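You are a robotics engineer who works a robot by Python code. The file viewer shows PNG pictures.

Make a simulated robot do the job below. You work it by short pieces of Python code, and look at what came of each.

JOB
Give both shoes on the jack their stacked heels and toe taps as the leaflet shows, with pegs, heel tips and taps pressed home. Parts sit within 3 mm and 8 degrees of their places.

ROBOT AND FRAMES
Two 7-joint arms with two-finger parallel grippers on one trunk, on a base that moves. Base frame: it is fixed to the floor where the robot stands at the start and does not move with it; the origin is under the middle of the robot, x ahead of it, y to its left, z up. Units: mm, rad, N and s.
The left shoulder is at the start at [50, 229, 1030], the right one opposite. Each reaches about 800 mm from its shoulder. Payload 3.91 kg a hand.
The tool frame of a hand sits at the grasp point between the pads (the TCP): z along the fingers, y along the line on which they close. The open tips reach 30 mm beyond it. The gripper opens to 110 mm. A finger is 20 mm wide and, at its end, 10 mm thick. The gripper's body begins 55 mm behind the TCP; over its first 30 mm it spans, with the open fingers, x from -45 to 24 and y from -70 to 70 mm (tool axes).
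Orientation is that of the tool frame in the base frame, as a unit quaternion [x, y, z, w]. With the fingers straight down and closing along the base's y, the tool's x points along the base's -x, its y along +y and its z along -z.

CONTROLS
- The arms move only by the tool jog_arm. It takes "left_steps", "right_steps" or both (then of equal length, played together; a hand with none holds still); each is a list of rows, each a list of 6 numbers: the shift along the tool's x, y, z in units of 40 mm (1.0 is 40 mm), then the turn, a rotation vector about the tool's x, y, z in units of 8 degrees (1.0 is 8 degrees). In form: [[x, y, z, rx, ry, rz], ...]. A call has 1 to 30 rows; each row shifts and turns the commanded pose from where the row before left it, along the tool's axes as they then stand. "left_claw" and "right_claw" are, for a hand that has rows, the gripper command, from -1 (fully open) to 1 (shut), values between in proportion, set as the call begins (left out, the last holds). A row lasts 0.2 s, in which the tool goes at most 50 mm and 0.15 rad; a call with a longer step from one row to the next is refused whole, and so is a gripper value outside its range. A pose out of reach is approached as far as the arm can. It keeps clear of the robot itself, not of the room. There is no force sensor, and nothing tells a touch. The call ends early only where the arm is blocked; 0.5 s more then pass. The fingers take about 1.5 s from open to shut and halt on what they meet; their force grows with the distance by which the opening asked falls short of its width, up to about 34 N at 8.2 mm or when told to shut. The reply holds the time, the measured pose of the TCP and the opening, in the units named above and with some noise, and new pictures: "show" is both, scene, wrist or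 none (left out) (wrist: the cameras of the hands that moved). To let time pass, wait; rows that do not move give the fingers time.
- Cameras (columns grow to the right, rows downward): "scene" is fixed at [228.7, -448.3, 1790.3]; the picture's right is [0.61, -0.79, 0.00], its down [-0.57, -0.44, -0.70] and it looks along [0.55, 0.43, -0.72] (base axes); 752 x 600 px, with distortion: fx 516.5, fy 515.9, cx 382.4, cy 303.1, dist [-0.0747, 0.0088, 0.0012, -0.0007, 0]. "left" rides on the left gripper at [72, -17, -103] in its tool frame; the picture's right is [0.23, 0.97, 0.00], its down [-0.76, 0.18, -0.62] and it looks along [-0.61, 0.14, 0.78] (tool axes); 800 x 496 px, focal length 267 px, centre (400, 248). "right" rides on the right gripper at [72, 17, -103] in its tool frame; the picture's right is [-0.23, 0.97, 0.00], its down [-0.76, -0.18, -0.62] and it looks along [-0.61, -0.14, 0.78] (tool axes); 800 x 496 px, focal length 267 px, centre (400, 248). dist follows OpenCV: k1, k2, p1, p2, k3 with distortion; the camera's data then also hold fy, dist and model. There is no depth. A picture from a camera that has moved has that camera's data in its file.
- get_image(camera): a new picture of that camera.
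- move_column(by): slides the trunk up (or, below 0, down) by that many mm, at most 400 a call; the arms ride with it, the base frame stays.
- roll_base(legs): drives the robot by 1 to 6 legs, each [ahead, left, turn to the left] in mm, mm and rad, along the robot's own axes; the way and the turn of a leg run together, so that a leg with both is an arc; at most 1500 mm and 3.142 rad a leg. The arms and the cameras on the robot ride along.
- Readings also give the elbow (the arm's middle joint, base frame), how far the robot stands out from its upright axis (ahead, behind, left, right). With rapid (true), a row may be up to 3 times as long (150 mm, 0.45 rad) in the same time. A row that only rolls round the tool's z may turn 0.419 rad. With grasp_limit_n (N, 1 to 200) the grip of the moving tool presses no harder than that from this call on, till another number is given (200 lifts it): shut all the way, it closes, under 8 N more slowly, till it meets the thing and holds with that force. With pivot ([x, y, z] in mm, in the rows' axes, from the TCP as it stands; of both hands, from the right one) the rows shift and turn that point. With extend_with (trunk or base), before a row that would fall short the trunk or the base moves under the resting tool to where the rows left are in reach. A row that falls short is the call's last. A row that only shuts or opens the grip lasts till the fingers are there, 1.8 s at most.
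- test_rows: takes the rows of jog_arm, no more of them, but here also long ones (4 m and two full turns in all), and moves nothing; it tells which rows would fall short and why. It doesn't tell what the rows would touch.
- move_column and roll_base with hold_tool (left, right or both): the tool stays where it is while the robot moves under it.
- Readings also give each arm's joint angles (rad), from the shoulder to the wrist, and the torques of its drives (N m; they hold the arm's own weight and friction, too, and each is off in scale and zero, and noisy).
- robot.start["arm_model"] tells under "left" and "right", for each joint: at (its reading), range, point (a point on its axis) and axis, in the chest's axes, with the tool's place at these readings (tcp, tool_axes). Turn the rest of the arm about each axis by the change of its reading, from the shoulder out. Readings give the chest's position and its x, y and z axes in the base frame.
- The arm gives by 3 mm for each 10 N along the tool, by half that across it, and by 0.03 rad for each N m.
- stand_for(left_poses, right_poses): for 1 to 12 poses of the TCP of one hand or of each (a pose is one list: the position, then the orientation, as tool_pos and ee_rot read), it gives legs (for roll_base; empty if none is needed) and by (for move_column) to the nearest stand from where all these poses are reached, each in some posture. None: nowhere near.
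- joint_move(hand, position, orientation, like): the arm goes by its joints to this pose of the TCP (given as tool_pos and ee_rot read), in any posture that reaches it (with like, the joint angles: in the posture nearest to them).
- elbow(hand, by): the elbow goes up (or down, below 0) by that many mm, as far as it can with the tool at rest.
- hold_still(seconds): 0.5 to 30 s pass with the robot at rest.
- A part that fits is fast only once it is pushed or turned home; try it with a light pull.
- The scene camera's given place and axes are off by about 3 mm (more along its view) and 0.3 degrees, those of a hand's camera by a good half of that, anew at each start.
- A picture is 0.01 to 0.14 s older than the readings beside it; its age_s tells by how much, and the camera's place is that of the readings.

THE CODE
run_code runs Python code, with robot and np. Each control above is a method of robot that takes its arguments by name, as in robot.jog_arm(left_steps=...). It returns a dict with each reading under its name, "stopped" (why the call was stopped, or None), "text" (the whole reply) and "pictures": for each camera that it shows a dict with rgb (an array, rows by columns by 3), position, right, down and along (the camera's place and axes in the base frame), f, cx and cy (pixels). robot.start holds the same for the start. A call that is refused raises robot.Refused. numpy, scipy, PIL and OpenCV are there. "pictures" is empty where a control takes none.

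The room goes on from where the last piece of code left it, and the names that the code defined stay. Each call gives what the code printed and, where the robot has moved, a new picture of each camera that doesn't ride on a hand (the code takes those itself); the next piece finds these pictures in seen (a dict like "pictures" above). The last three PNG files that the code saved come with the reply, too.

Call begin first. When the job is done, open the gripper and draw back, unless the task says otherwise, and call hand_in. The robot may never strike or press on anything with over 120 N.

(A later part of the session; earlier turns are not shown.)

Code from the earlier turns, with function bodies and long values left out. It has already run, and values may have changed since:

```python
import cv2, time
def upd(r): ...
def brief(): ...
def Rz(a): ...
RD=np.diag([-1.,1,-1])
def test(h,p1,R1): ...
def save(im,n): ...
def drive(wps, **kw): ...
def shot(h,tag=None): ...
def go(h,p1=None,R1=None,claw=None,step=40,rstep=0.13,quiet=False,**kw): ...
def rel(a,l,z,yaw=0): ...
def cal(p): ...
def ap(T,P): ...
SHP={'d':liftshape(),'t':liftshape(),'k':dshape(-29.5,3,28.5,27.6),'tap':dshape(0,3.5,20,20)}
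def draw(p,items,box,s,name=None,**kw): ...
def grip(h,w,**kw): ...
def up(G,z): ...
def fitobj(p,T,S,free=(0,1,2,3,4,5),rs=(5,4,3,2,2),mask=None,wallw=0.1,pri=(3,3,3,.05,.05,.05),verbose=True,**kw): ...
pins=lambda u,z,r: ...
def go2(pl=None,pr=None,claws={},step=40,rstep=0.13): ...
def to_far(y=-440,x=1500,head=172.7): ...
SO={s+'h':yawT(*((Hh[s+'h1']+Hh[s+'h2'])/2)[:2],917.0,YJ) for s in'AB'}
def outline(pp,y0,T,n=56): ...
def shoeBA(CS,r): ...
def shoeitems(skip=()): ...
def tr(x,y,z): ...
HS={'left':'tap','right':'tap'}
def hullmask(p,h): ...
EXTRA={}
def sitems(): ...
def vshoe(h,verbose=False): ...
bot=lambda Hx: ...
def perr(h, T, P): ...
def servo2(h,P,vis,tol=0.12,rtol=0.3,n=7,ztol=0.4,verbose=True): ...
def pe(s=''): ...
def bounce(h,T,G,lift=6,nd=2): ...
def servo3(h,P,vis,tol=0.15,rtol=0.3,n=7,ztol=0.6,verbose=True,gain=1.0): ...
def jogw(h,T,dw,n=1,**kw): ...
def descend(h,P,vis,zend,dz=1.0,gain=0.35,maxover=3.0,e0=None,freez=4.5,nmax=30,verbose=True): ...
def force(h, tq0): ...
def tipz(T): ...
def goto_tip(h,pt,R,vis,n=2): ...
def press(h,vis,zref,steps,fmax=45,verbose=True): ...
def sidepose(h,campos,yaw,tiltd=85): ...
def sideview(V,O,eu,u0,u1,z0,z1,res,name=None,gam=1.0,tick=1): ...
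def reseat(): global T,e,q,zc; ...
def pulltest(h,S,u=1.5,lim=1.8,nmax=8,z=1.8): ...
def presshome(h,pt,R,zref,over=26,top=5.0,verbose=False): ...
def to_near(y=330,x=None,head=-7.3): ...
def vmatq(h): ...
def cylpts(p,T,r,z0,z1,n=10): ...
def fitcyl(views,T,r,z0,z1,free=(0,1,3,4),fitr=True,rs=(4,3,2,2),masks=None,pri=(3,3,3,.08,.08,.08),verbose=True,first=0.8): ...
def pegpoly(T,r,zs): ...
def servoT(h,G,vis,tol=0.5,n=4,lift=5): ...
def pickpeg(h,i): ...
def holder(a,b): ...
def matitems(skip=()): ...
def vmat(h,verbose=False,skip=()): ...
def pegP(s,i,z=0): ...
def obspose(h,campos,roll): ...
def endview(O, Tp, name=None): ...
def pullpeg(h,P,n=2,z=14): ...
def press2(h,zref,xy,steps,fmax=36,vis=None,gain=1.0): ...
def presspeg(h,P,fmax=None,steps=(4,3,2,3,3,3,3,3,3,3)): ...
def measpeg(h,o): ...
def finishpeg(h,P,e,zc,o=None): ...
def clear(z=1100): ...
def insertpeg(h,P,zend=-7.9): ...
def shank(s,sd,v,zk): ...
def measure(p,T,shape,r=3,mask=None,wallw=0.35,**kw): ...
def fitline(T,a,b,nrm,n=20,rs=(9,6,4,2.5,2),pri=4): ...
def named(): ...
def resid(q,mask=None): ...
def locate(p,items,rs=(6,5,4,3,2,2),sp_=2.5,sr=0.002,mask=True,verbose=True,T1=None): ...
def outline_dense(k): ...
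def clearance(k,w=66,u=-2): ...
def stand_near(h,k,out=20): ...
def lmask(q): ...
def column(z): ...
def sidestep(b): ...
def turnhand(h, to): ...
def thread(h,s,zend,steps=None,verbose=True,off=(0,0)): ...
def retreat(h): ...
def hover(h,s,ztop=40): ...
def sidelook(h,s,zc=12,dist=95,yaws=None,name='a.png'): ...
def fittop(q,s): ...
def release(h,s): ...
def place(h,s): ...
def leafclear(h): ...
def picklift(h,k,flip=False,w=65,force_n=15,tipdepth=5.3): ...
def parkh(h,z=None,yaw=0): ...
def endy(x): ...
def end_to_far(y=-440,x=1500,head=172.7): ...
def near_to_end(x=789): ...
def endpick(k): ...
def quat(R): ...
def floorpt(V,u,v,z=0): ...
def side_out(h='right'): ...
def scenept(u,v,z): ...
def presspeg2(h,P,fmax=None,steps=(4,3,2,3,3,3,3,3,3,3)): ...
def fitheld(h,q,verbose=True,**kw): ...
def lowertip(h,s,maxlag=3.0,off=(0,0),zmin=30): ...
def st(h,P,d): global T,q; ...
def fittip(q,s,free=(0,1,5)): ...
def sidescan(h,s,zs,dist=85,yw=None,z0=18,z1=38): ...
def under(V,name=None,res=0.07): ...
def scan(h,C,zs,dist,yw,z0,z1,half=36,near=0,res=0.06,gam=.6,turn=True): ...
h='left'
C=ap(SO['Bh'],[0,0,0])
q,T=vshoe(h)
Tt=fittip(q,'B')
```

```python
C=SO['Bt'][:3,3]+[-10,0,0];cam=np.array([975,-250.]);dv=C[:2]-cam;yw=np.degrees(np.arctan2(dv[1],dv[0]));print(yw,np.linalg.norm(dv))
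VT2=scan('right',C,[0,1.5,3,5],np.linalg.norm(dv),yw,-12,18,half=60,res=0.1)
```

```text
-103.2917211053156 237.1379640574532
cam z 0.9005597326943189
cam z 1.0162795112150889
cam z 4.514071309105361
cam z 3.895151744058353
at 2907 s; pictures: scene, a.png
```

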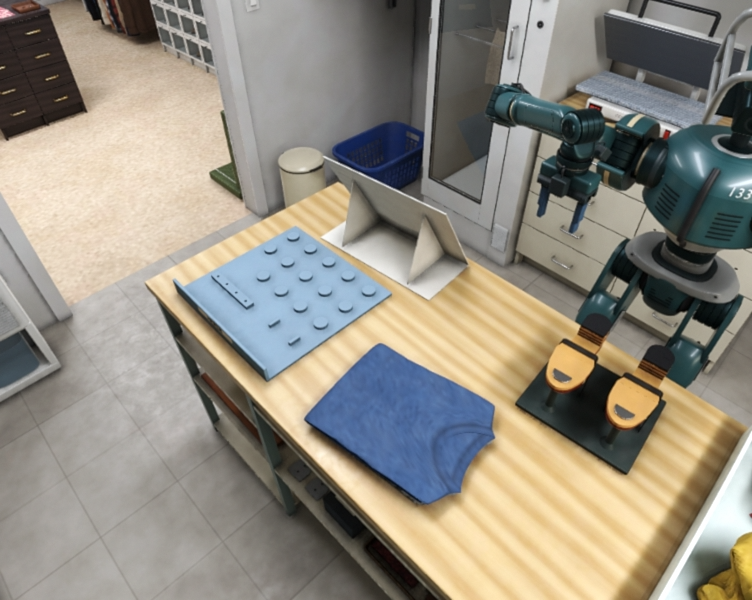

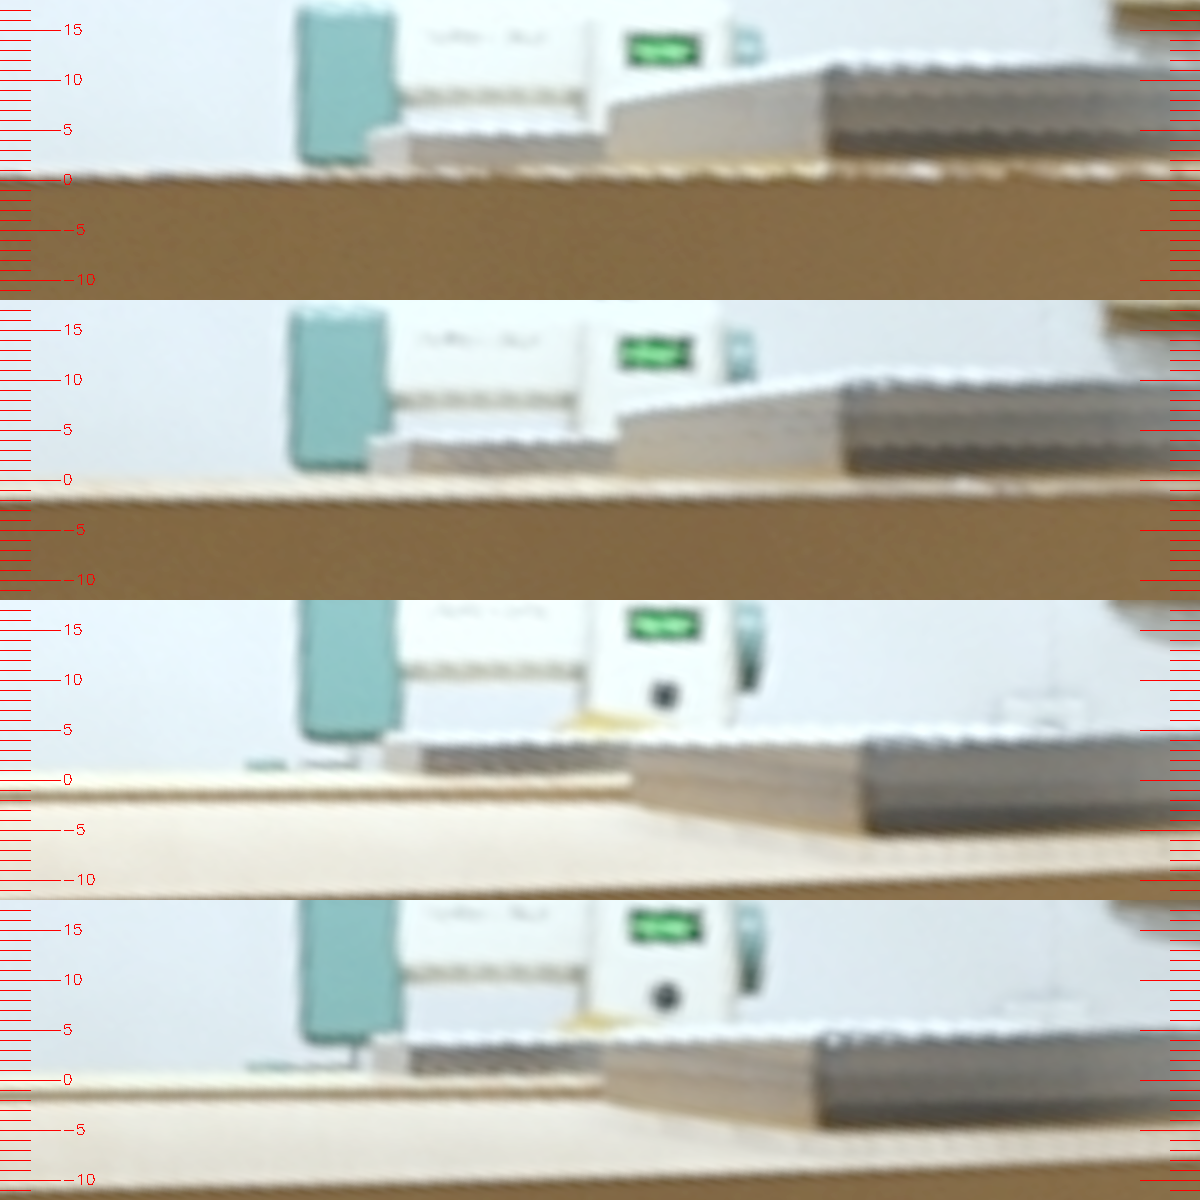

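```python
parkh('left');turnhand('left',180)
go('left',[1080,-560,1130],Rz(-7.3)@RD,quiet=True);upd(robot.hold_still(seconds=.5));W1=cal(shot('left'))
go('left',[1080,-700,1130],Rz(-7.3)@RD,quiet=True);upd(robot.hold_still(seconds=.5));W2=cal(shot('left'))
save(W1['rgb'],'a.png');save(W2['rgb'],'b.png');print(W1['position'],W2['position'])
```

```text
[1003.64 -567.4  1235.06] [1004.43 -707.72 1234.15]
at 2917 s; pictures: scene, a.png, b.png
```

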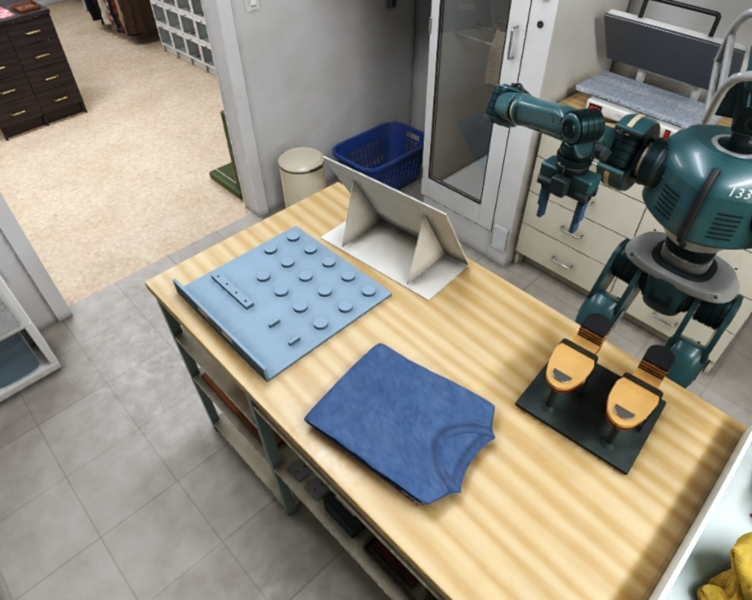

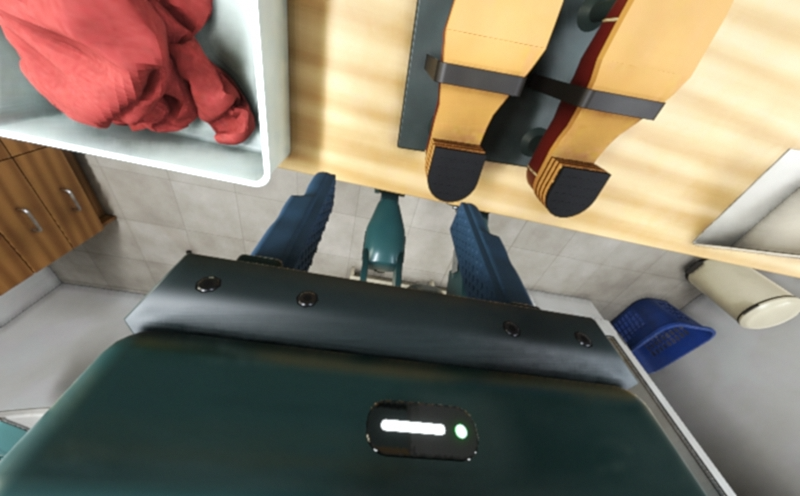

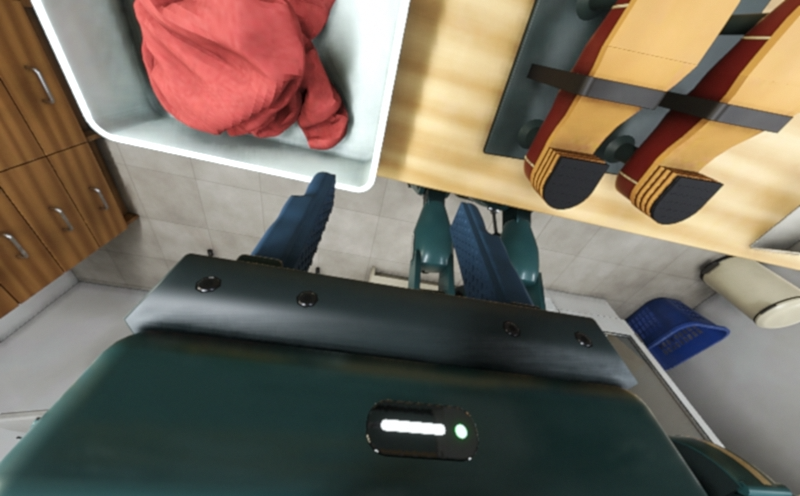

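```python
def ry(V,u,v):
    d=np.array(V['along'])+np.array(V['right'])*(u-V['cx'])/V['f']+np.array(V['down'])*(v-V['cy'])/V['f'];return np.array(V['position']),d/np.linalg.norm(d)
def tri2(a,b):
    A=np.zeros((3,3));y=np.zeros(3)
    for p,d in(a,b):M=np.eye(3)-np.outer(d,d);A+=M;y+=M@p
    return np.linalg.solve(A,y)
c=tri2(ry(W1,266,182),ry(W2,370,187));print(c)
print(floorpt(W1,257,0,c[2]),floorpt(W2,409,0,c[2]))
go('left',*rel(380,200,1170,170),quiet=True)
for yw in(87.2,100,115):
    d=np.array([np.cos(np.radians(yw)),np.sin(np.radians(yw)),0]);cc=SO['Bt'][:3,3]+[-10,0,0]-90*d;ps,Rs=sidepose('left',cc,yw)
    print(yw,cc,ps,test('left',ps+[0,0,70],Rs)['text'][:150],'|',test('left',ps,Rs)['text'][:150])
```

```text
[1170.56 -728.09  902.69]
[ 990.51 -699.02  902.69] [ 979.98 -699.46  902.69]
87.2 [ 916.08 -570.68  951.17] [ 905.87 -459.81 1015.02] every row is in reach | every row is in reach
100 [ 936.11 -569.42  951.17] [ 901.59 -463.56 1015.02] every row is in reach | every row is in reach
115 [ 958.52 -562.35  951.17] [ 897.77 -469.04 1015.02] every row is in reach | every row is in reach
at 2918 s; pictures: scene
```

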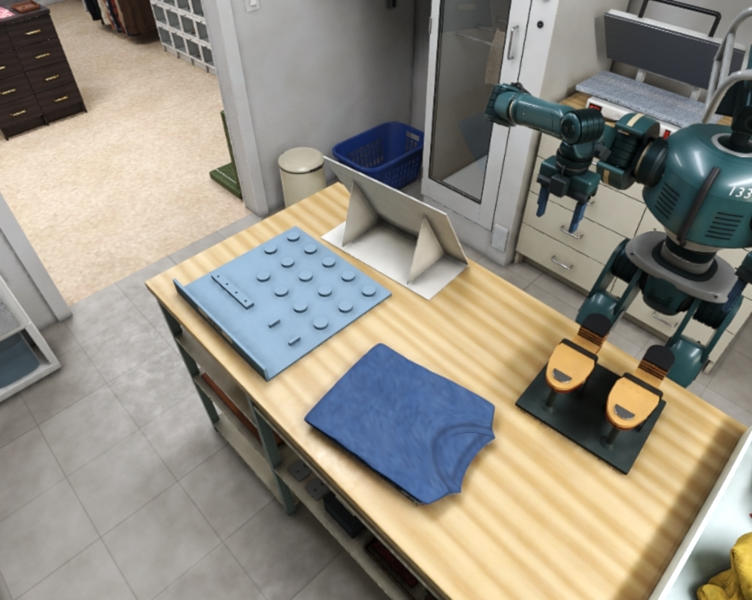

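```python
VT3=scan('left',SO['Bt'][:3,3]+[-10,0,0],[-1,0.5,2,4],88,92,-5,9,half=24,res=0.04,turn=False);brief()
```

```text
cam z -1.4542260720572813
cam z 0.2416132705641303
cam z 1.845204744249827
cam z 3.2460122405226457
t 2937.0 base [1498.9, -440.3, 3.017] chest [1499.6, -439.7, 1181.4] out [429.0, 295.0, 513.0, 517.0] stop None
  left [1095.9, -589.7, 1173.4] [0.998, -0.064, 0.003, 0.0] w 68.4 q [2.046, 0.864, -1.534, 1.925, -1.129, 1.827, -2.016] el [1200.6, -856.9, 1279.8]
  right [1149.3, -191.6, 1171.0] [0.998, -0.065, -0.001, 0.003] w 68.4 q [2.016, 0.88, -1.503, 1.948, -1.143, 1.834, -2.002] el [1318.1, 41.3, 1273.5]
at 2937 s; pictures: scene, a.png
```

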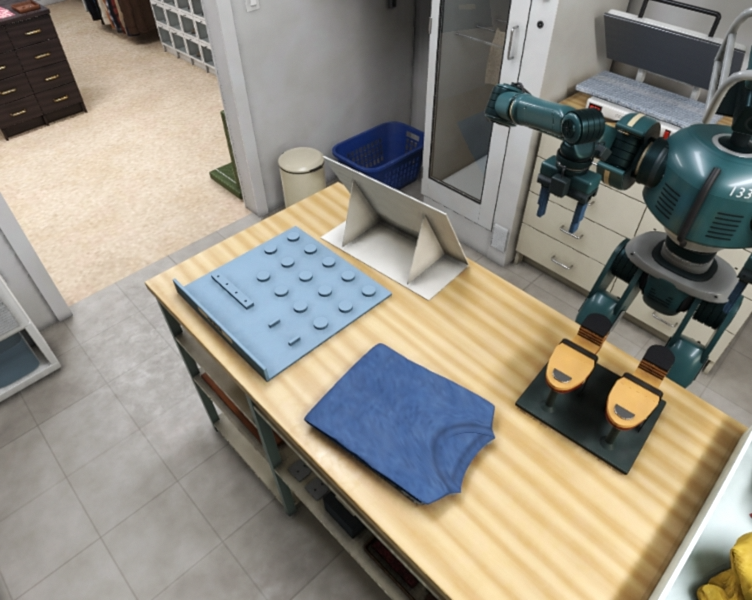

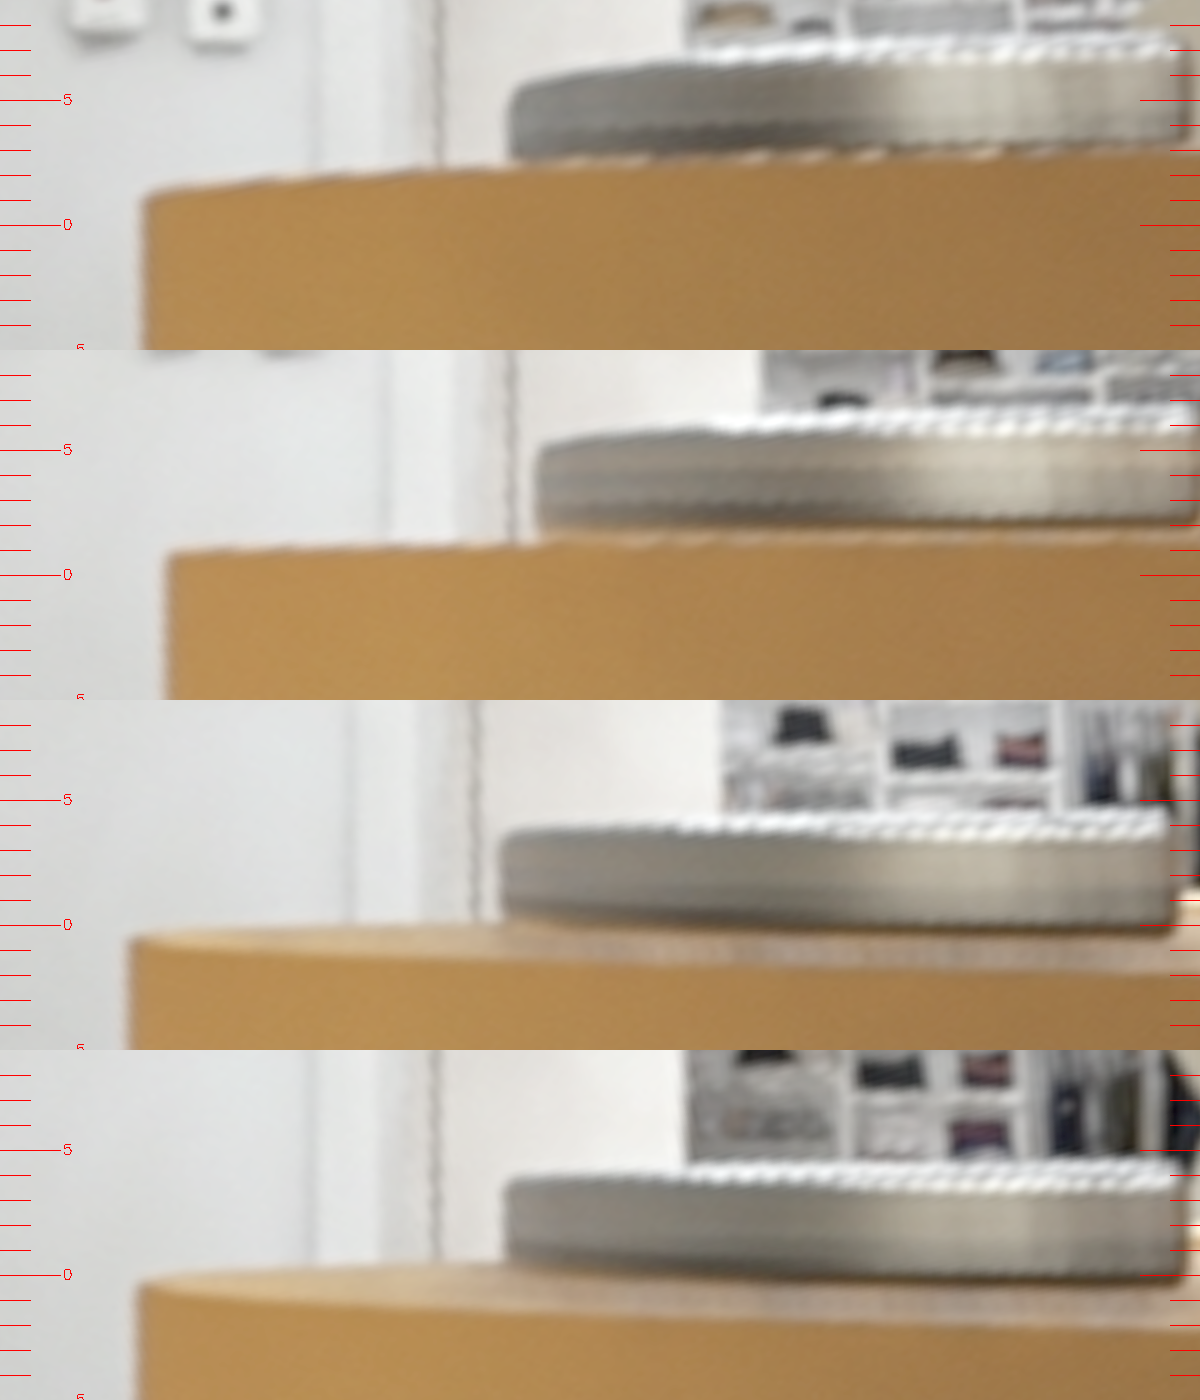

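```python
grip('left',110,grasp_limit_n=200);grip('right',110,grasp_limit_n=200)
turnhand('right',180)
go('right',[1000,-400,1120],Rz(-2.84)@RD,quiet=True);upd(robot.hold_still(seconds=.5));F1=cal(shot('right'))
go('right',*rel(380,-200,1170,-170),quiet=True);turnhand('right',0)
go('right',[1130,-330,1100],Rz(200)@RD,quiet=True);upd(robot.hold_still(seconds=.5));F2=cal(shot('right'));parkh('right')
save(np.vstack([cv2.resize(F1['rgb'][0:260,120:680],None,fx=2,fy=2,interpolation=cv2.INTER_CUBIC),cv2.resize(F2['rgb'][0:260,120:680],None,fx=2,fy=2,interpolation=cv2.INTER_CUBIC)]),'a.png')
r=drive([(1700,-440,172.7)]);brief()
S1=robot.get_image(camera='scene')['pictures']['scene']['rgb'];S0=robot.start['pictures']['scene']['rgb']
save(np.hstack([S0,np.clip(np.abs(S1.astype(int)-S0)*3,0,255).astype(np.uint8)]),'b.png')
```

```text
base [1700.4 -440.8] head 172.6 stop None
t 2960.4 base [1698.4, -443.2, 3.018] chest [1700.4, -440.8, 1177.9] out [427.0, 295.0, 512.0, 515.0] stop None
  left [1297.1, -590.2, 1175.1] [0.998, -0.064, 0.0, 0.0] w 110.0 q [2.068, 0.864, -1.555, 1.925, -1.121, 1.819, -2.021] el [1404.1, -856.4, 1283.5]
  right [1347.1, -192.2, 1172.0] [0.998, -0.063, -0.001, 0.002] w 110.0 q [2.032, 0.873, -1.518, 1.934, -1.138, 1.831, -2.014] el [1516.0, 41.2, 1275.3]
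at 2960 s; pictures: scene, a.png, b.png
```

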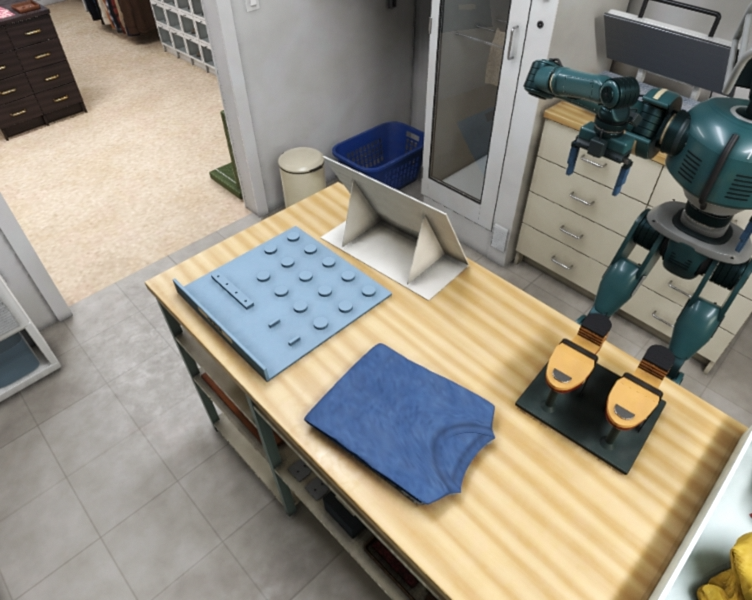

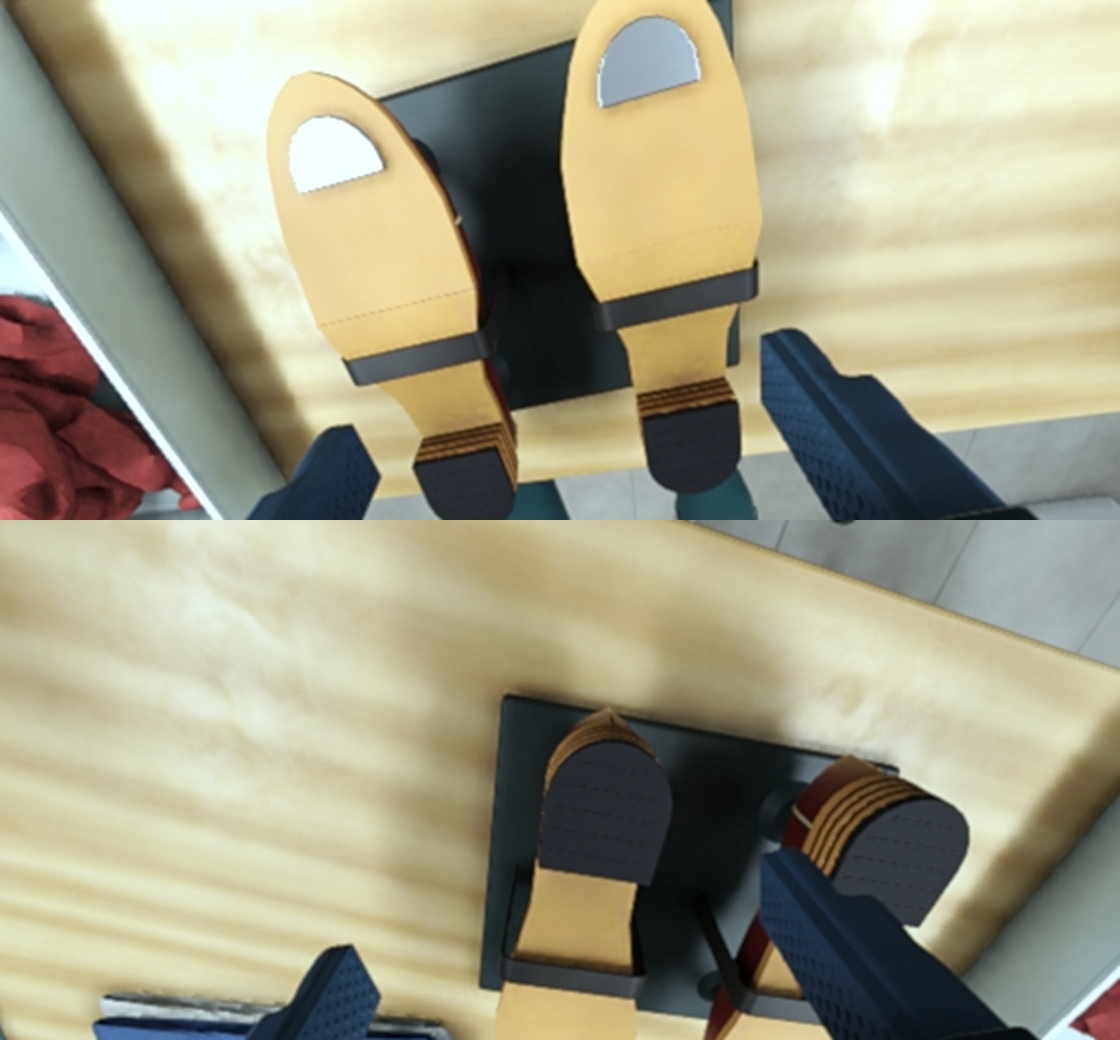

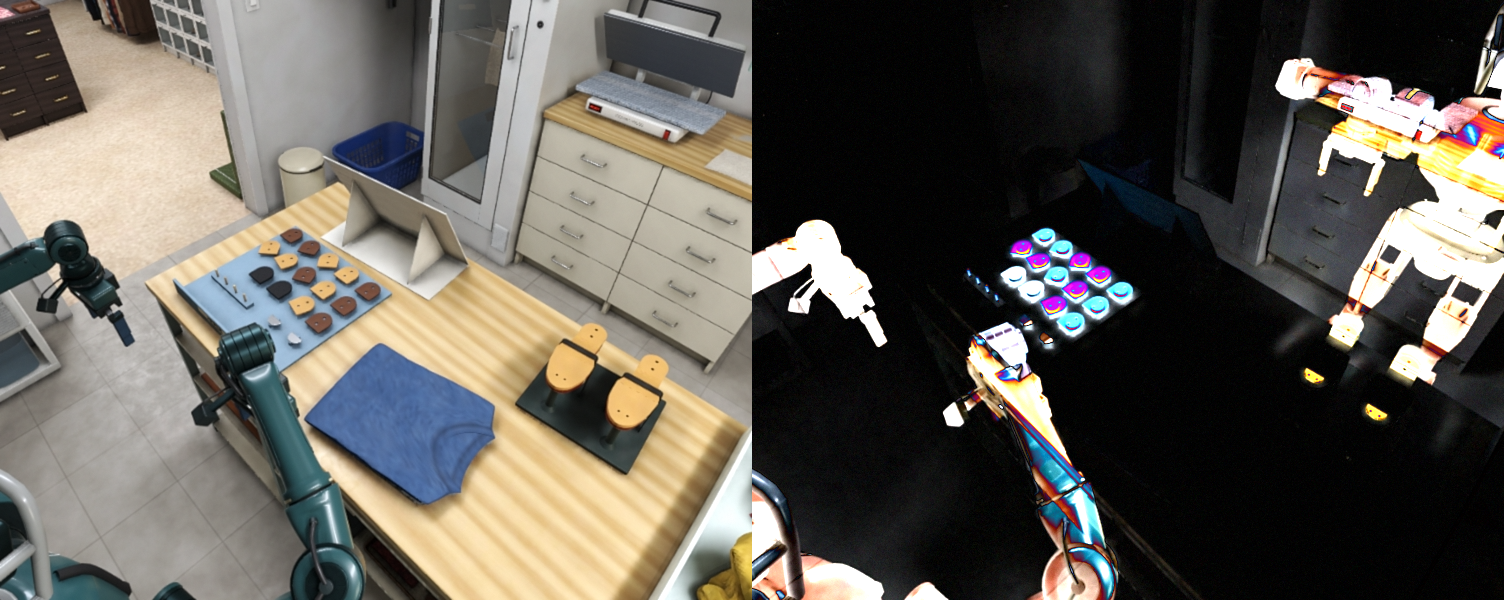

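Request:
hand_in()

```text
Handed in.
```

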